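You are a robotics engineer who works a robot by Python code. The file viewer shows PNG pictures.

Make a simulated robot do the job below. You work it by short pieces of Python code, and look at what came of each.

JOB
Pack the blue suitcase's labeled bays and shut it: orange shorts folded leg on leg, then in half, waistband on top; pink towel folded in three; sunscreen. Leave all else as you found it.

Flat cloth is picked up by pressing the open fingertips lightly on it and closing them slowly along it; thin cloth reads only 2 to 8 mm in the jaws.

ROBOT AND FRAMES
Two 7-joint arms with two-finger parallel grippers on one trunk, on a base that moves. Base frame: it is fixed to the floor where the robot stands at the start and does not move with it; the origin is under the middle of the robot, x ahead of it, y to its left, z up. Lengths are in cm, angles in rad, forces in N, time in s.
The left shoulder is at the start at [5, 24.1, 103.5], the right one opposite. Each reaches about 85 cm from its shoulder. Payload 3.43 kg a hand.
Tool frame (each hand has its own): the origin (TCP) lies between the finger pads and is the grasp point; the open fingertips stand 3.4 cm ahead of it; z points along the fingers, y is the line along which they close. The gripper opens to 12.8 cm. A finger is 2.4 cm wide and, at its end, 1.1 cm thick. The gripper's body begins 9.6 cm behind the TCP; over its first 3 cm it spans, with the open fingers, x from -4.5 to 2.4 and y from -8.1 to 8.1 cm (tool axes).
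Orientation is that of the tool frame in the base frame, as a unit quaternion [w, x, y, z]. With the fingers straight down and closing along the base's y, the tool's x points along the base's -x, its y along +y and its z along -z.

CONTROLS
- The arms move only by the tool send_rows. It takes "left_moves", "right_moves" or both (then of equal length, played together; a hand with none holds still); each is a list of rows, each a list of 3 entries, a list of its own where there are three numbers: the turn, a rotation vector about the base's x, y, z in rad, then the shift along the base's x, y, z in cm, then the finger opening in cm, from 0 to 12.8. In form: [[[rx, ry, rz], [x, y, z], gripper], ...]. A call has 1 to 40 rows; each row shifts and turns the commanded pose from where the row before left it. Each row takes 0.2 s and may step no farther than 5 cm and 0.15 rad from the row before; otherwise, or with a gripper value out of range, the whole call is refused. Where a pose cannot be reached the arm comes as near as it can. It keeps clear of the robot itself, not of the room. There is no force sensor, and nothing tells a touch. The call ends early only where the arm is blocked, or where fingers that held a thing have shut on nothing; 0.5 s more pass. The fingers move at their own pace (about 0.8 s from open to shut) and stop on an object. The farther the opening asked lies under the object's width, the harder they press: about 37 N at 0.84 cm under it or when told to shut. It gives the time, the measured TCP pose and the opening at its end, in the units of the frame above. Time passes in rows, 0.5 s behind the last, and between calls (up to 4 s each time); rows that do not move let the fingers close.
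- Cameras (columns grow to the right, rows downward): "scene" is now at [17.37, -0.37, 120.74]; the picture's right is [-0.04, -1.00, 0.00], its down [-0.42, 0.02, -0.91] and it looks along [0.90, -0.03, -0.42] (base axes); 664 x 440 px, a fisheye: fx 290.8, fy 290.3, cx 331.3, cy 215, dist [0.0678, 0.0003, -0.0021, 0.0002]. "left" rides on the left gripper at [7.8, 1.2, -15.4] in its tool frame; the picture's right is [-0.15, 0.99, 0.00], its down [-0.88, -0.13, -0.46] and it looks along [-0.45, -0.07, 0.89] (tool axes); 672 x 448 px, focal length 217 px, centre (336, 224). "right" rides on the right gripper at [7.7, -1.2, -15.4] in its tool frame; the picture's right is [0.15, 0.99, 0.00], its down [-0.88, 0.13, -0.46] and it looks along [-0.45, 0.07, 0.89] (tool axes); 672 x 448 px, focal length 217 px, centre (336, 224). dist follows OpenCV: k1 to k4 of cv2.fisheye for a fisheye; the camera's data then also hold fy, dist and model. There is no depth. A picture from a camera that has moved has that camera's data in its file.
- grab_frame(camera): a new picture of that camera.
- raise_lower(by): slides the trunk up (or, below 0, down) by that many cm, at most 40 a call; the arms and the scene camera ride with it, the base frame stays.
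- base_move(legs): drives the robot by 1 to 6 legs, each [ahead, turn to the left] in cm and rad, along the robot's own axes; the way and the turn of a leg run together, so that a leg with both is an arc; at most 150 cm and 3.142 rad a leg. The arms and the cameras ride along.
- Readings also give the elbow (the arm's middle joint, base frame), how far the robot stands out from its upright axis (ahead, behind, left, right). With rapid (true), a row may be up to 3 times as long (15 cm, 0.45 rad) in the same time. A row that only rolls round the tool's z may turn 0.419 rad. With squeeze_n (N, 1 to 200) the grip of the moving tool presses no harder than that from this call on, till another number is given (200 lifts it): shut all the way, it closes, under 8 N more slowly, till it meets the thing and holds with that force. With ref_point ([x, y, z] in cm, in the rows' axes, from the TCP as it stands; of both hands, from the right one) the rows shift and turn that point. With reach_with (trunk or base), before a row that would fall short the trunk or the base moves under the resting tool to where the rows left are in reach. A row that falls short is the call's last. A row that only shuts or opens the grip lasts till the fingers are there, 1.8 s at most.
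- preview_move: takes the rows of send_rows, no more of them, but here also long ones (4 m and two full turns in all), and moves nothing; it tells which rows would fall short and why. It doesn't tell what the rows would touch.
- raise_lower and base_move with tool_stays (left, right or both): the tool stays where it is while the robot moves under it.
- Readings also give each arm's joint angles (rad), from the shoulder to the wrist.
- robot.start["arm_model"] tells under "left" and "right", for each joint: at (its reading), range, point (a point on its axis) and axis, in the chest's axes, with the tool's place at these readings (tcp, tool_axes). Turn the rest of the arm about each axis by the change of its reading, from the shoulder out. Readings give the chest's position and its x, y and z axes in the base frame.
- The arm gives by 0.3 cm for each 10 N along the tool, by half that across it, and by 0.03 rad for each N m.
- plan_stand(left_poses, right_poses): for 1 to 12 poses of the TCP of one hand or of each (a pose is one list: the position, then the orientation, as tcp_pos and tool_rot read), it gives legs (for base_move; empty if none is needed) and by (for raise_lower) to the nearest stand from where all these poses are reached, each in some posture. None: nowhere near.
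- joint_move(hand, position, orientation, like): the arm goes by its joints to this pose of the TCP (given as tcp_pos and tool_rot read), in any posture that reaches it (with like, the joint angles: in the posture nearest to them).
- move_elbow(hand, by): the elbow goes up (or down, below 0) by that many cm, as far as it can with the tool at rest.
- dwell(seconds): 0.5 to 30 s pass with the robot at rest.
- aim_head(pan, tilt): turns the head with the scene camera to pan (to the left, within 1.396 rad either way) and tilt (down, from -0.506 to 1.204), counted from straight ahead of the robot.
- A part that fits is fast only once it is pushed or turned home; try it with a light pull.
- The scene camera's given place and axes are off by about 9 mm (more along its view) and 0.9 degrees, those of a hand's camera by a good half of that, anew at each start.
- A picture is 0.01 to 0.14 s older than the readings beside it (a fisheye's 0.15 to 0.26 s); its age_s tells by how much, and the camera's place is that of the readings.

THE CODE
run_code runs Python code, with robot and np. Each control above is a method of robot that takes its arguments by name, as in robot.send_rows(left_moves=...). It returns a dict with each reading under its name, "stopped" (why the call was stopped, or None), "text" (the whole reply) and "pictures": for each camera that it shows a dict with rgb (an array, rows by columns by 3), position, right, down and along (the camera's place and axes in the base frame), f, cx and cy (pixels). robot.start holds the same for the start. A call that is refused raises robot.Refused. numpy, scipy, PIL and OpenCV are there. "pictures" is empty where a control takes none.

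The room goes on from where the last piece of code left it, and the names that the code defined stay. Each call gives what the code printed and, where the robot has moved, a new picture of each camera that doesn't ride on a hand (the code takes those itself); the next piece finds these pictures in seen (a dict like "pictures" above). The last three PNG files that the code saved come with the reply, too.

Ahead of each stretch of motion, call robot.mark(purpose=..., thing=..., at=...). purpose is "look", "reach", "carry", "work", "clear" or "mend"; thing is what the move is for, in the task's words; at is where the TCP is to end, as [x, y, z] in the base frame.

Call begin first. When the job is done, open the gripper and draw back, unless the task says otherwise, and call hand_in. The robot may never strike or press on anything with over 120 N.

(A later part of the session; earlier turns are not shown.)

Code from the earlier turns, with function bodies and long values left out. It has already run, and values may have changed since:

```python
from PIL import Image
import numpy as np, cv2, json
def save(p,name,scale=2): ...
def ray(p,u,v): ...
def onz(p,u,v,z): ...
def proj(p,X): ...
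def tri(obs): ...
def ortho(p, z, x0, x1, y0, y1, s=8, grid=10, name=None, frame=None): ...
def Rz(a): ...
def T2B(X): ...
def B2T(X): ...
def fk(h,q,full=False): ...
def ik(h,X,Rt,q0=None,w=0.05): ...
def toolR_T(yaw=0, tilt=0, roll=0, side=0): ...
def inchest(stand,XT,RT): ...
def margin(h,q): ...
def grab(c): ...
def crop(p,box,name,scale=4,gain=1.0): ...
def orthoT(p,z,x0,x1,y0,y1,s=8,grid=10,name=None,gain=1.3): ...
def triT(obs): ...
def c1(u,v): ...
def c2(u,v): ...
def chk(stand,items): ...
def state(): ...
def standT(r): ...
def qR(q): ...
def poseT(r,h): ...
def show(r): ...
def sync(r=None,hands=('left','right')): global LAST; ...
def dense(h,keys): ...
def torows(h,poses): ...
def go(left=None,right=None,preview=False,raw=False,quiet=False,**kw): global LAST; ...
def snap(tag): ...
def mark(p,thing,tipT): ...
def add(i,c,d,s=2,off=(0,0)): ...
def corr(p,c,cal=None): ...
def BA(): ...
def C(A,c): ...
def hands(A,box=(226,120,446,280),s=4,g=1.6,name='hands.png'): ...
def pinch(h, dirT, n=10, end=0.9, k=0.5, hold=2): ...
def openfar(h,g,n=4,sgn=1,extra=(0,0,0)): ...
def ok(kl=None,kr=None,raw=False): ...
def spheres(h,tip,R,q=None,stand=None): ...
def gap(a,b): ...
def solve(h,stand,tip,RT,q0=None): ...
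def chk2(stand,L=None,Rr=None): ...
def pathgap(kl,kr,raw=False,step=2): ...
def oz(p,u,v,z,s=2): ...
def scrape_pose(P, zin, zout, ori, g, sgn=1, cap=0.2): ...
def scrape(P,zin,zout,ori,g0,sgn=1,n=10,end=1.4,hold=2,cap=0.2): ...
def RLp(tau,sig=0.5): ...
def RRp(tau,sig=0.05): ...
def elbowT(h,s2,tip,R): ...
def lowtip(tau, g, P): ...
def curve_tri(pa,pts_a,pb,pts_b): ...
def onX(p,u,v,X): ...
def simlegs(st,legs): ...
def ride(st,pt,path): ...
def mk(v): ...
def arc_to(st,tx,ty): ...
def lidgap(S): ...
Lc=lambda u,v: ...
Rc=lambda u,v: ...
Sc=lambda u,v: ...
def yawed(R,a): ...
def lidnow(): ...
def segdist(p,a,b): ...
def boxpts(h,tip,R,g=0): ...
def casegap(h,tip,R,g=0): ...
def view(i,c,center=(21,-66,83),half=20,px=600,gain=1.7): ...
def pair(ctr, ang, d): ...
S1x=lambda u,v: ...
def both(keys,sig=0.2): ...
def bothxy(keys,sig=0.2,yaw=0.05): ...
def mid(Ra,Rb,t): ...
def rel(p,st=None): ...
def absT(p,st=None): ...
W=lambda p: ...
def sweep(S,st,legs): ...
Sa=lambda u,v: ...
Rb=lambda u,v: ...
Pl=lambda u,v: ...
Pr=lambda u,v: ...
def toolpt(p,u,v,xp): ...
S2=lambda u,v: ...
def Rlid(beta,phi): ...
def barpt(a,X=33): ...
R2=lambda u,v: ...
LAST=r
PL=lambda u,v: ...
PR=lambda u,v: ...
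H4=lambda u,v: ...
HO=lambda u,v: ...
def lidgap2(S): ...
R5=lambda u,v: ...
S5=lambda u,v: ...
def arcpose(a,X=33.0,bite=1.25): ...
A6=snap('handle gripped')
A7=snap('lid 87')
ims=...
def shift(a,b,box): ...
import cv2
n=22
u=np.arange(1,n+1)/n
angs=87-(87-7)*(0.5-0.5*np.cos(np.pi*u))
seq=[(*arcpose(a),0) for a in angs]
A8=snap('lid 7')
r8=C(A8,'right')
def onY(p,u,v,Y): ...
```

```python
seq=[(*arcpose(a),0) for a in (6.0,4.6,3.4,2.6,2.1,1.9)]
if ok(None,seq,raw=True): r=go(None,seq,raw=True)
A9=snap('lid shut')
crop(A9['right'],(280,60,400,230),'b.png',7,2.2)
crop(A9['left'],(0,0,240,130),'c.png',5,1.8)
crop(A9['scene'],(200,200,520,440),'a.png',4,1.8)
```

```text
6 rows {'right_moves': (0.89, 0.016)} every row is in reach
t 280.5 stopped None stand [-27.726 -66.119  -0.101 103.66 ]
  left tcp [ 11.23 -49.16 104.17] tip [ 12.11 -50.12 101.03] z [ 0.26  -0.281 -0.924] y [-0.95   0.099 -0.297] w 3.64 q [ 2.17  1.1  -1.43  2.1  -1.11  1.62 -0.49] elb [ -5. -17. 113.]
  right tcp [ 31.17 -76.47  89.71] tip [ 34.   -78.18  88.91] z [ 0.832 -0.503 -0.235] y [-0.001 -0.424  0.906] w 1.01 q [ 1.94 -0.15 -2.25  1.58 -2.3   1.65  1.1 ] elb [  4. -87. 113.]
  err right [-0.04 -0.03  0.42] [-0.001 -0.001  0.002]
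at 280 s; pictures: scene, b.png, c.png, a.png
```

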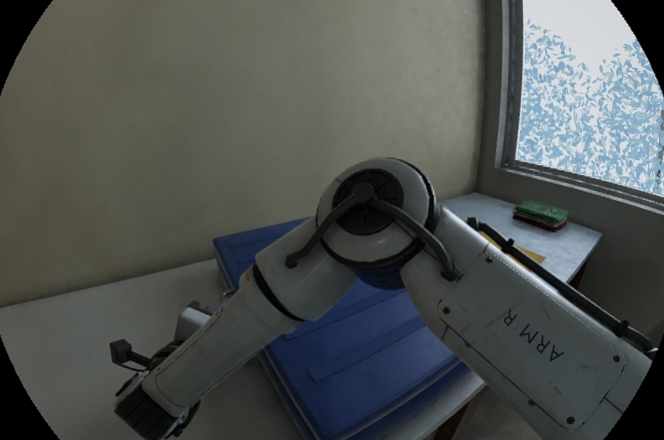

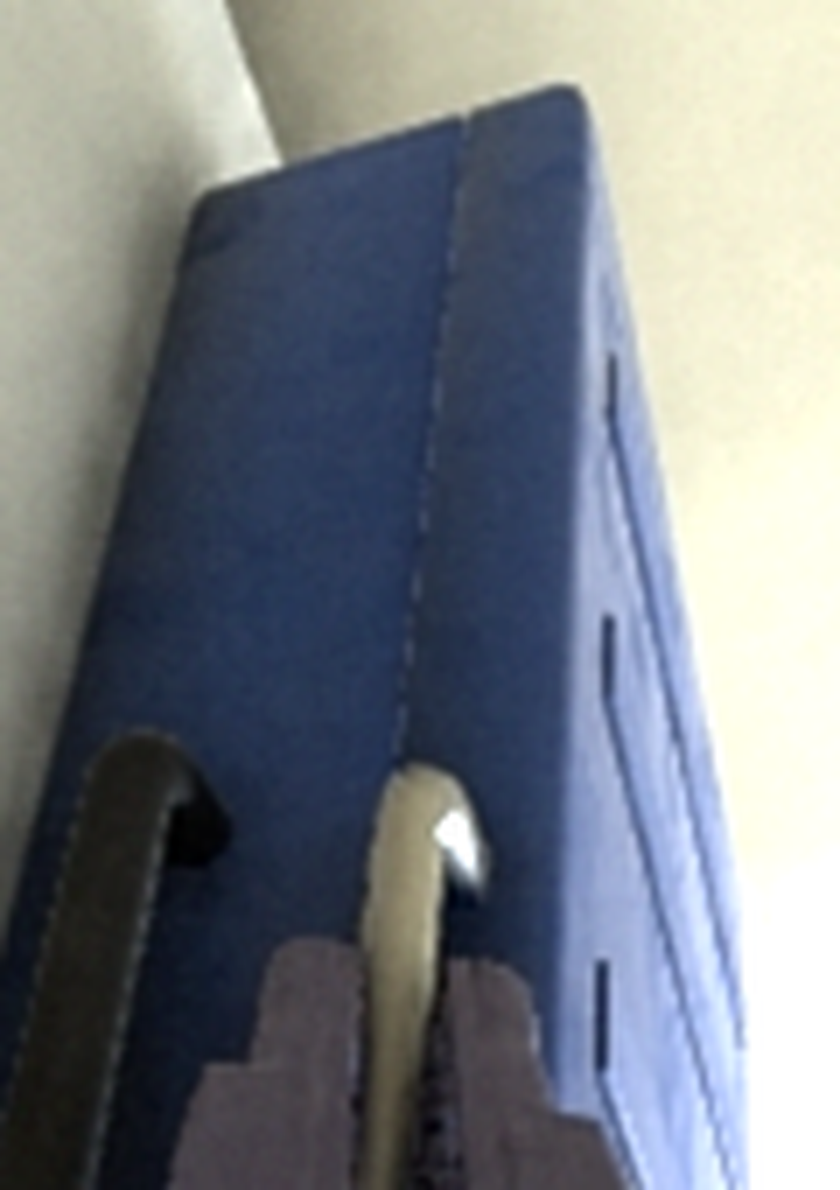

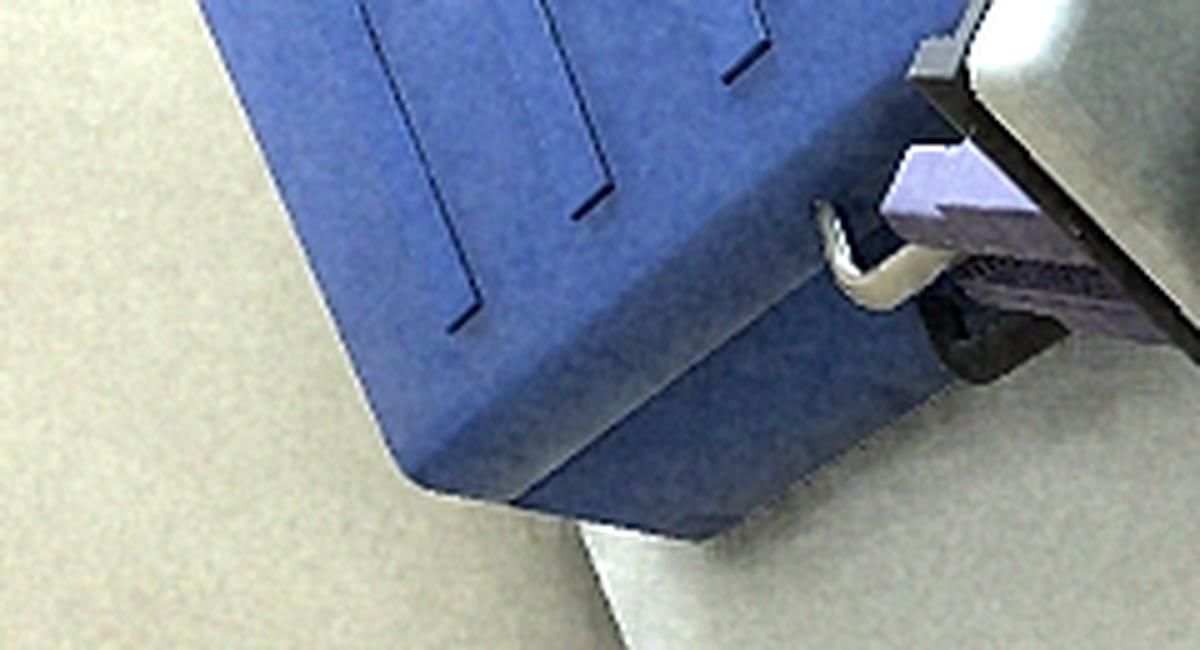

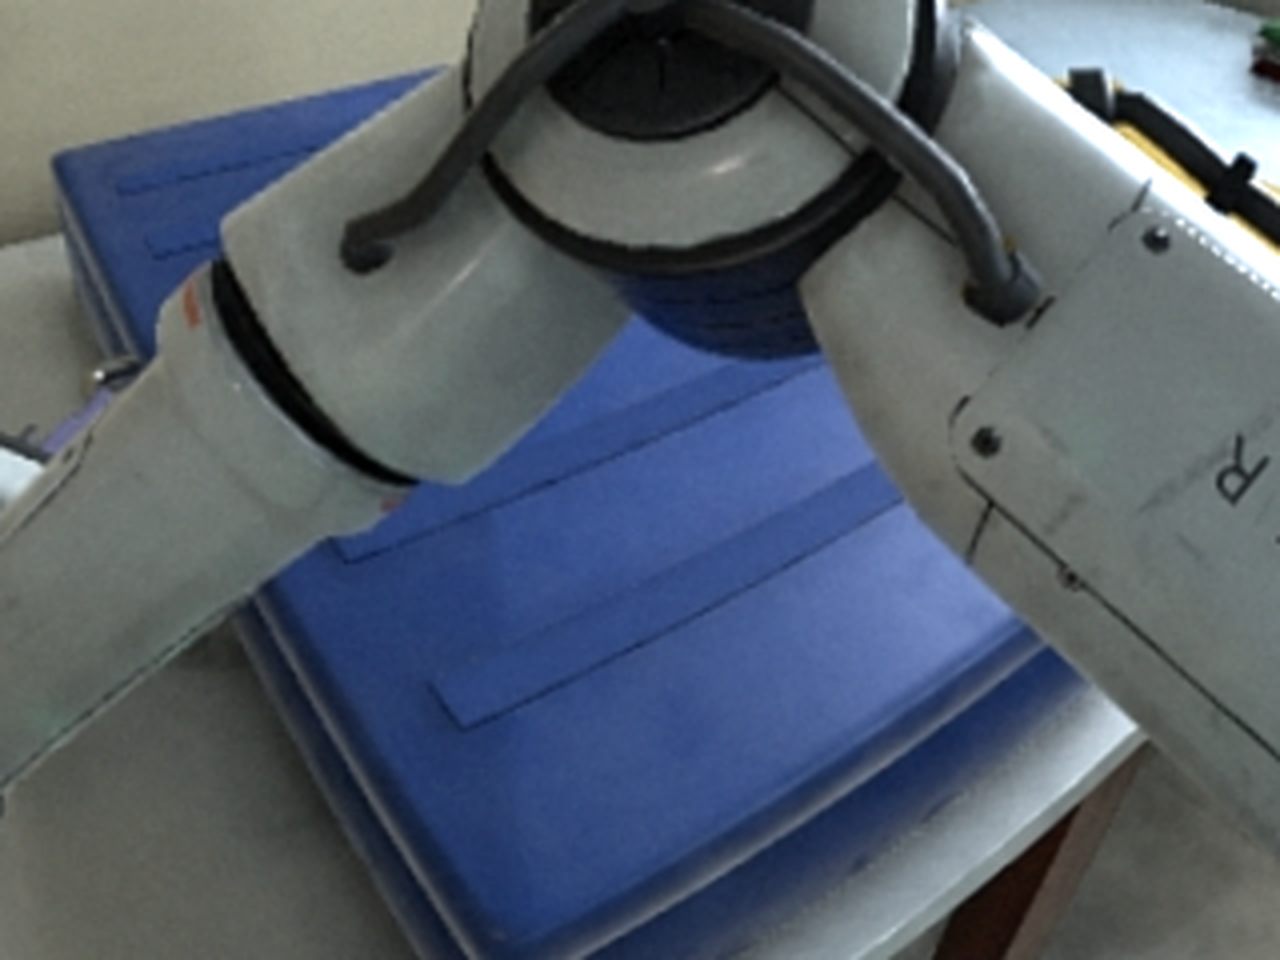

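```python
tp,Rr=arcpose(2.55)
kr=[(1,tp,Rr,0.9),(3,tp,Rr,2.2),(6,tp-4.5*Rr[:,2],Rr,2.6),(9,(25.5,-74.0,94.5),Rlid(0.66,0.95),4.0),(15,(17,-84,103),Rlid(0.95,0.35),7.0)]
kl=[(15,None,None,None)]
print([float(casegap('right',*p)) for p in dense('right',kr)])
if pathgap(kl,kr)>2 and ok(None,kr):
    mark('clear','suitcase lid',kr[-1][1])
    r=go(None,kr,squeeze_n=200)
    A10=snap('final')
    Image.fromarray(np.clip(A10['scene']['rgb']*1.6,0,255).astype(np.uint8)).resize((1328,880),Image.LANCZOS).save('a.png')
    Image.fromarray(np.clip(np.hstack([A10['left']['rgb'],A10['right']['rgb']])*1.4,0,255).astype(np.uint8)).save('h.png')
```

```text
[2.5, 2.7, 2.9, 3.3, 4.1, 5.1, 6.3, 7.7, 8.9, 9.7, 10.3, 10.7, 11.2, 11.9, 13.1]
gaps [8.3, 8.3, 7.3, 5.4, 3.8, 5.4, 7.6, 16.2, 16.2]
15 rows {'right_moves': (3.71, 0.111)} every row is in reach
t 284.2 stopped None stand [-27.604 -66.088  -0.101 103.69 ]
  left tcp [ 11.34 -49.12 104.12] tip [ 12.23 -50.08 100.98] z [ 0.26  -0.281 -0.924] y [-0.95   0.099 -0.297] w 3.64 q [ 2.17  1.1  -1.43  2.1  -1.11  1.62 -0.49] elb [ -5. -17. 113.]
  right tcp [ 15.08 -83.06 105.56] tip [ 17.07 -83.98 102.96] z [ 0.583 -0.272 -0.765] y [ 0.001 -0.942  0.336] w 6.98 q [ 2.36  0.5  -1.69  2.02 -1.52  1.68  1.22] elb [  -6. -106.  124.]
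  err right [ 0.07  0.02 -0.04] [ 0.007 -0.001  0.002]
at 284 s; pictures: scene, a.png, h.png
```

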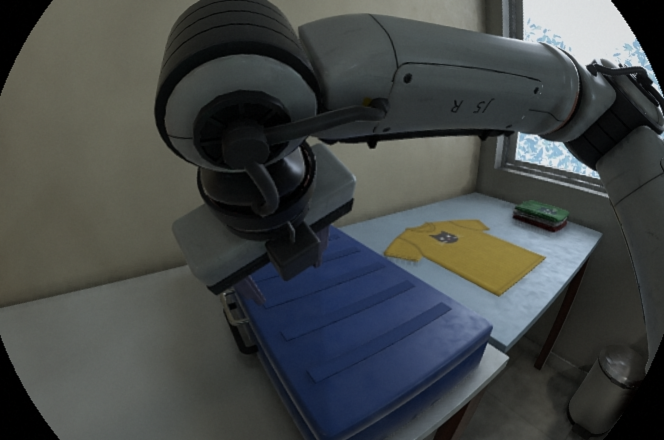

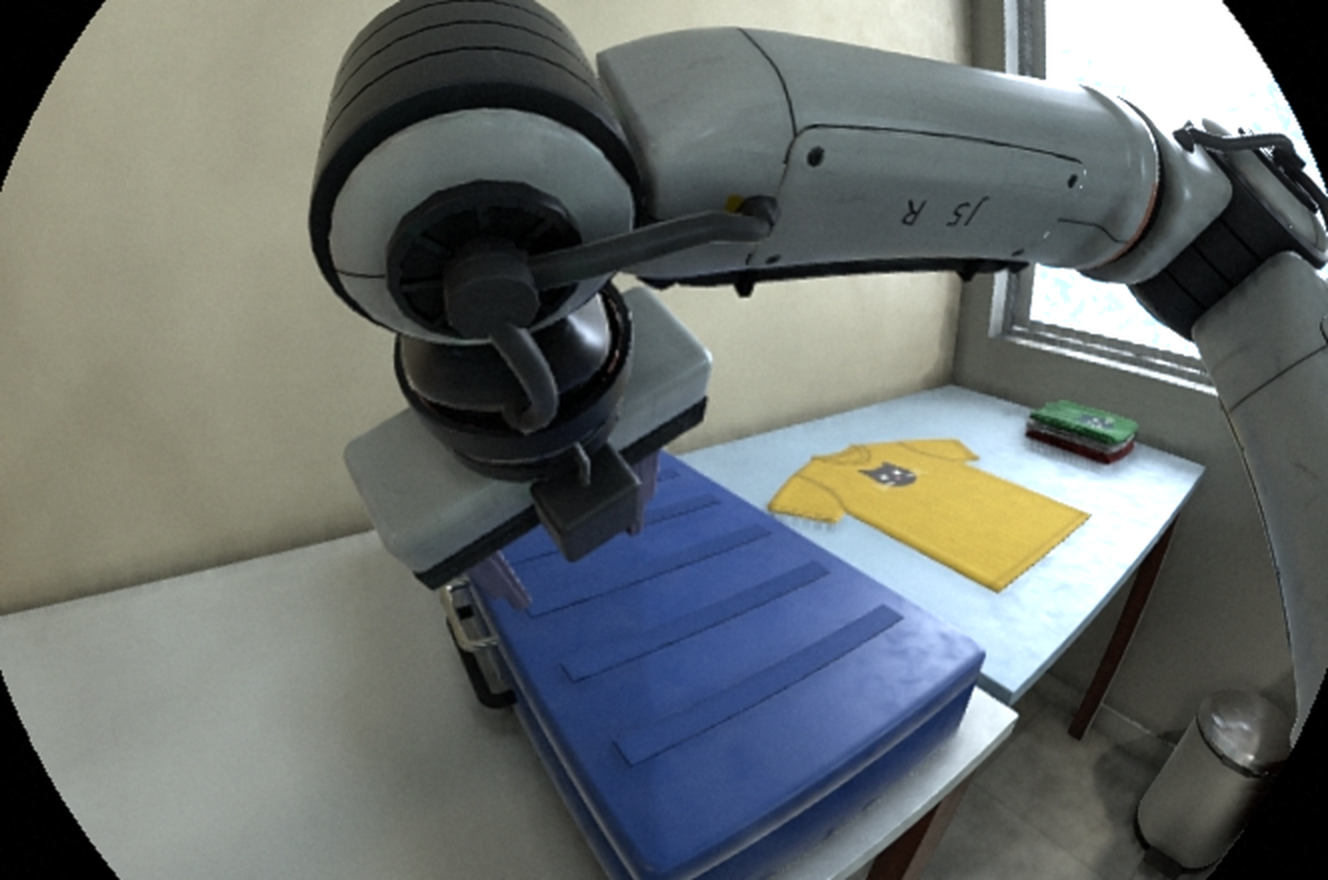

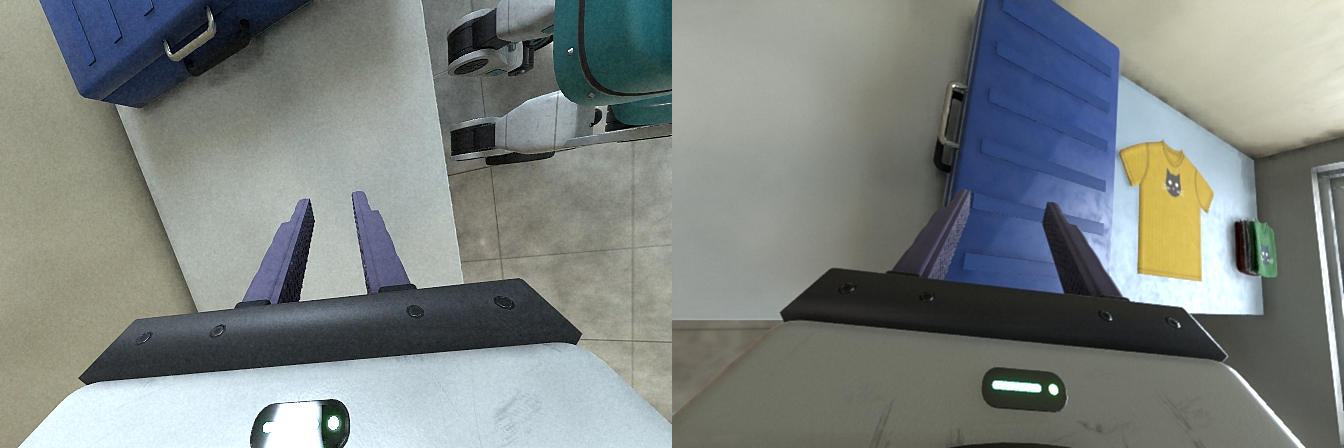

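```python
ims=[np.array(Image.fromarray(np.clip(a['left']['rgb']*1.8,0,255).astype(np.uint8)).crop((40,0,320,130)).resize((1260,585),Image.LANCZOS)) for a in (A9,A10)]
Image.fromarray(np.vstack(ims)).save('c.png')
print(LAST['left_width'],LAST['right_width'])
```

```text
3.64 6.98
at 284 s; pictures: c.png
```

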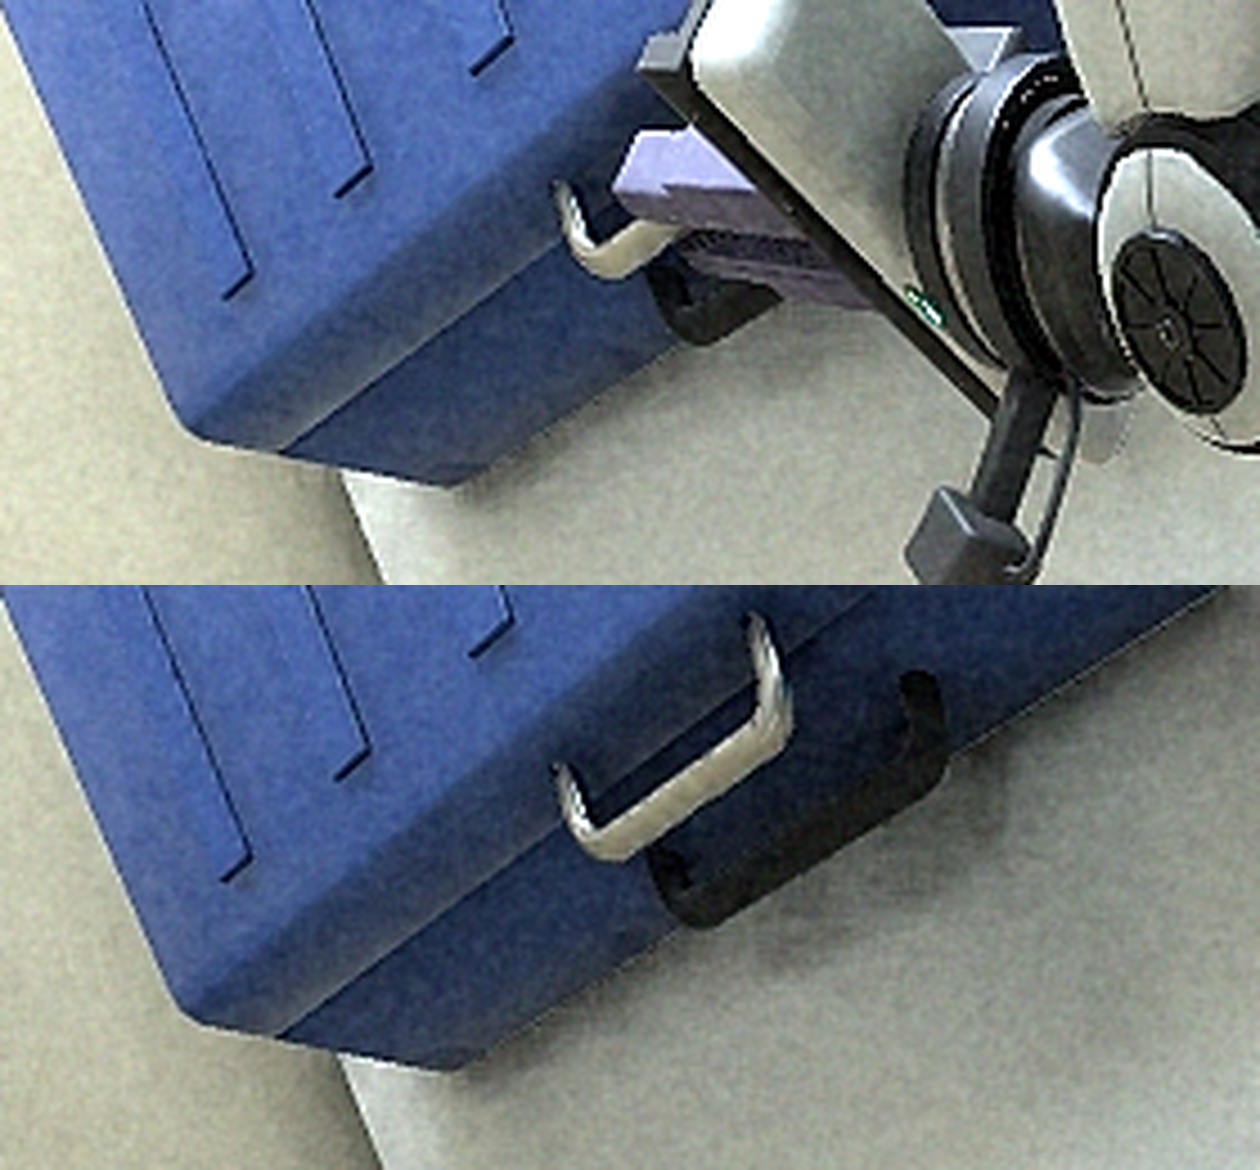

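Request:
hand_in()

```text
Handed in.
```

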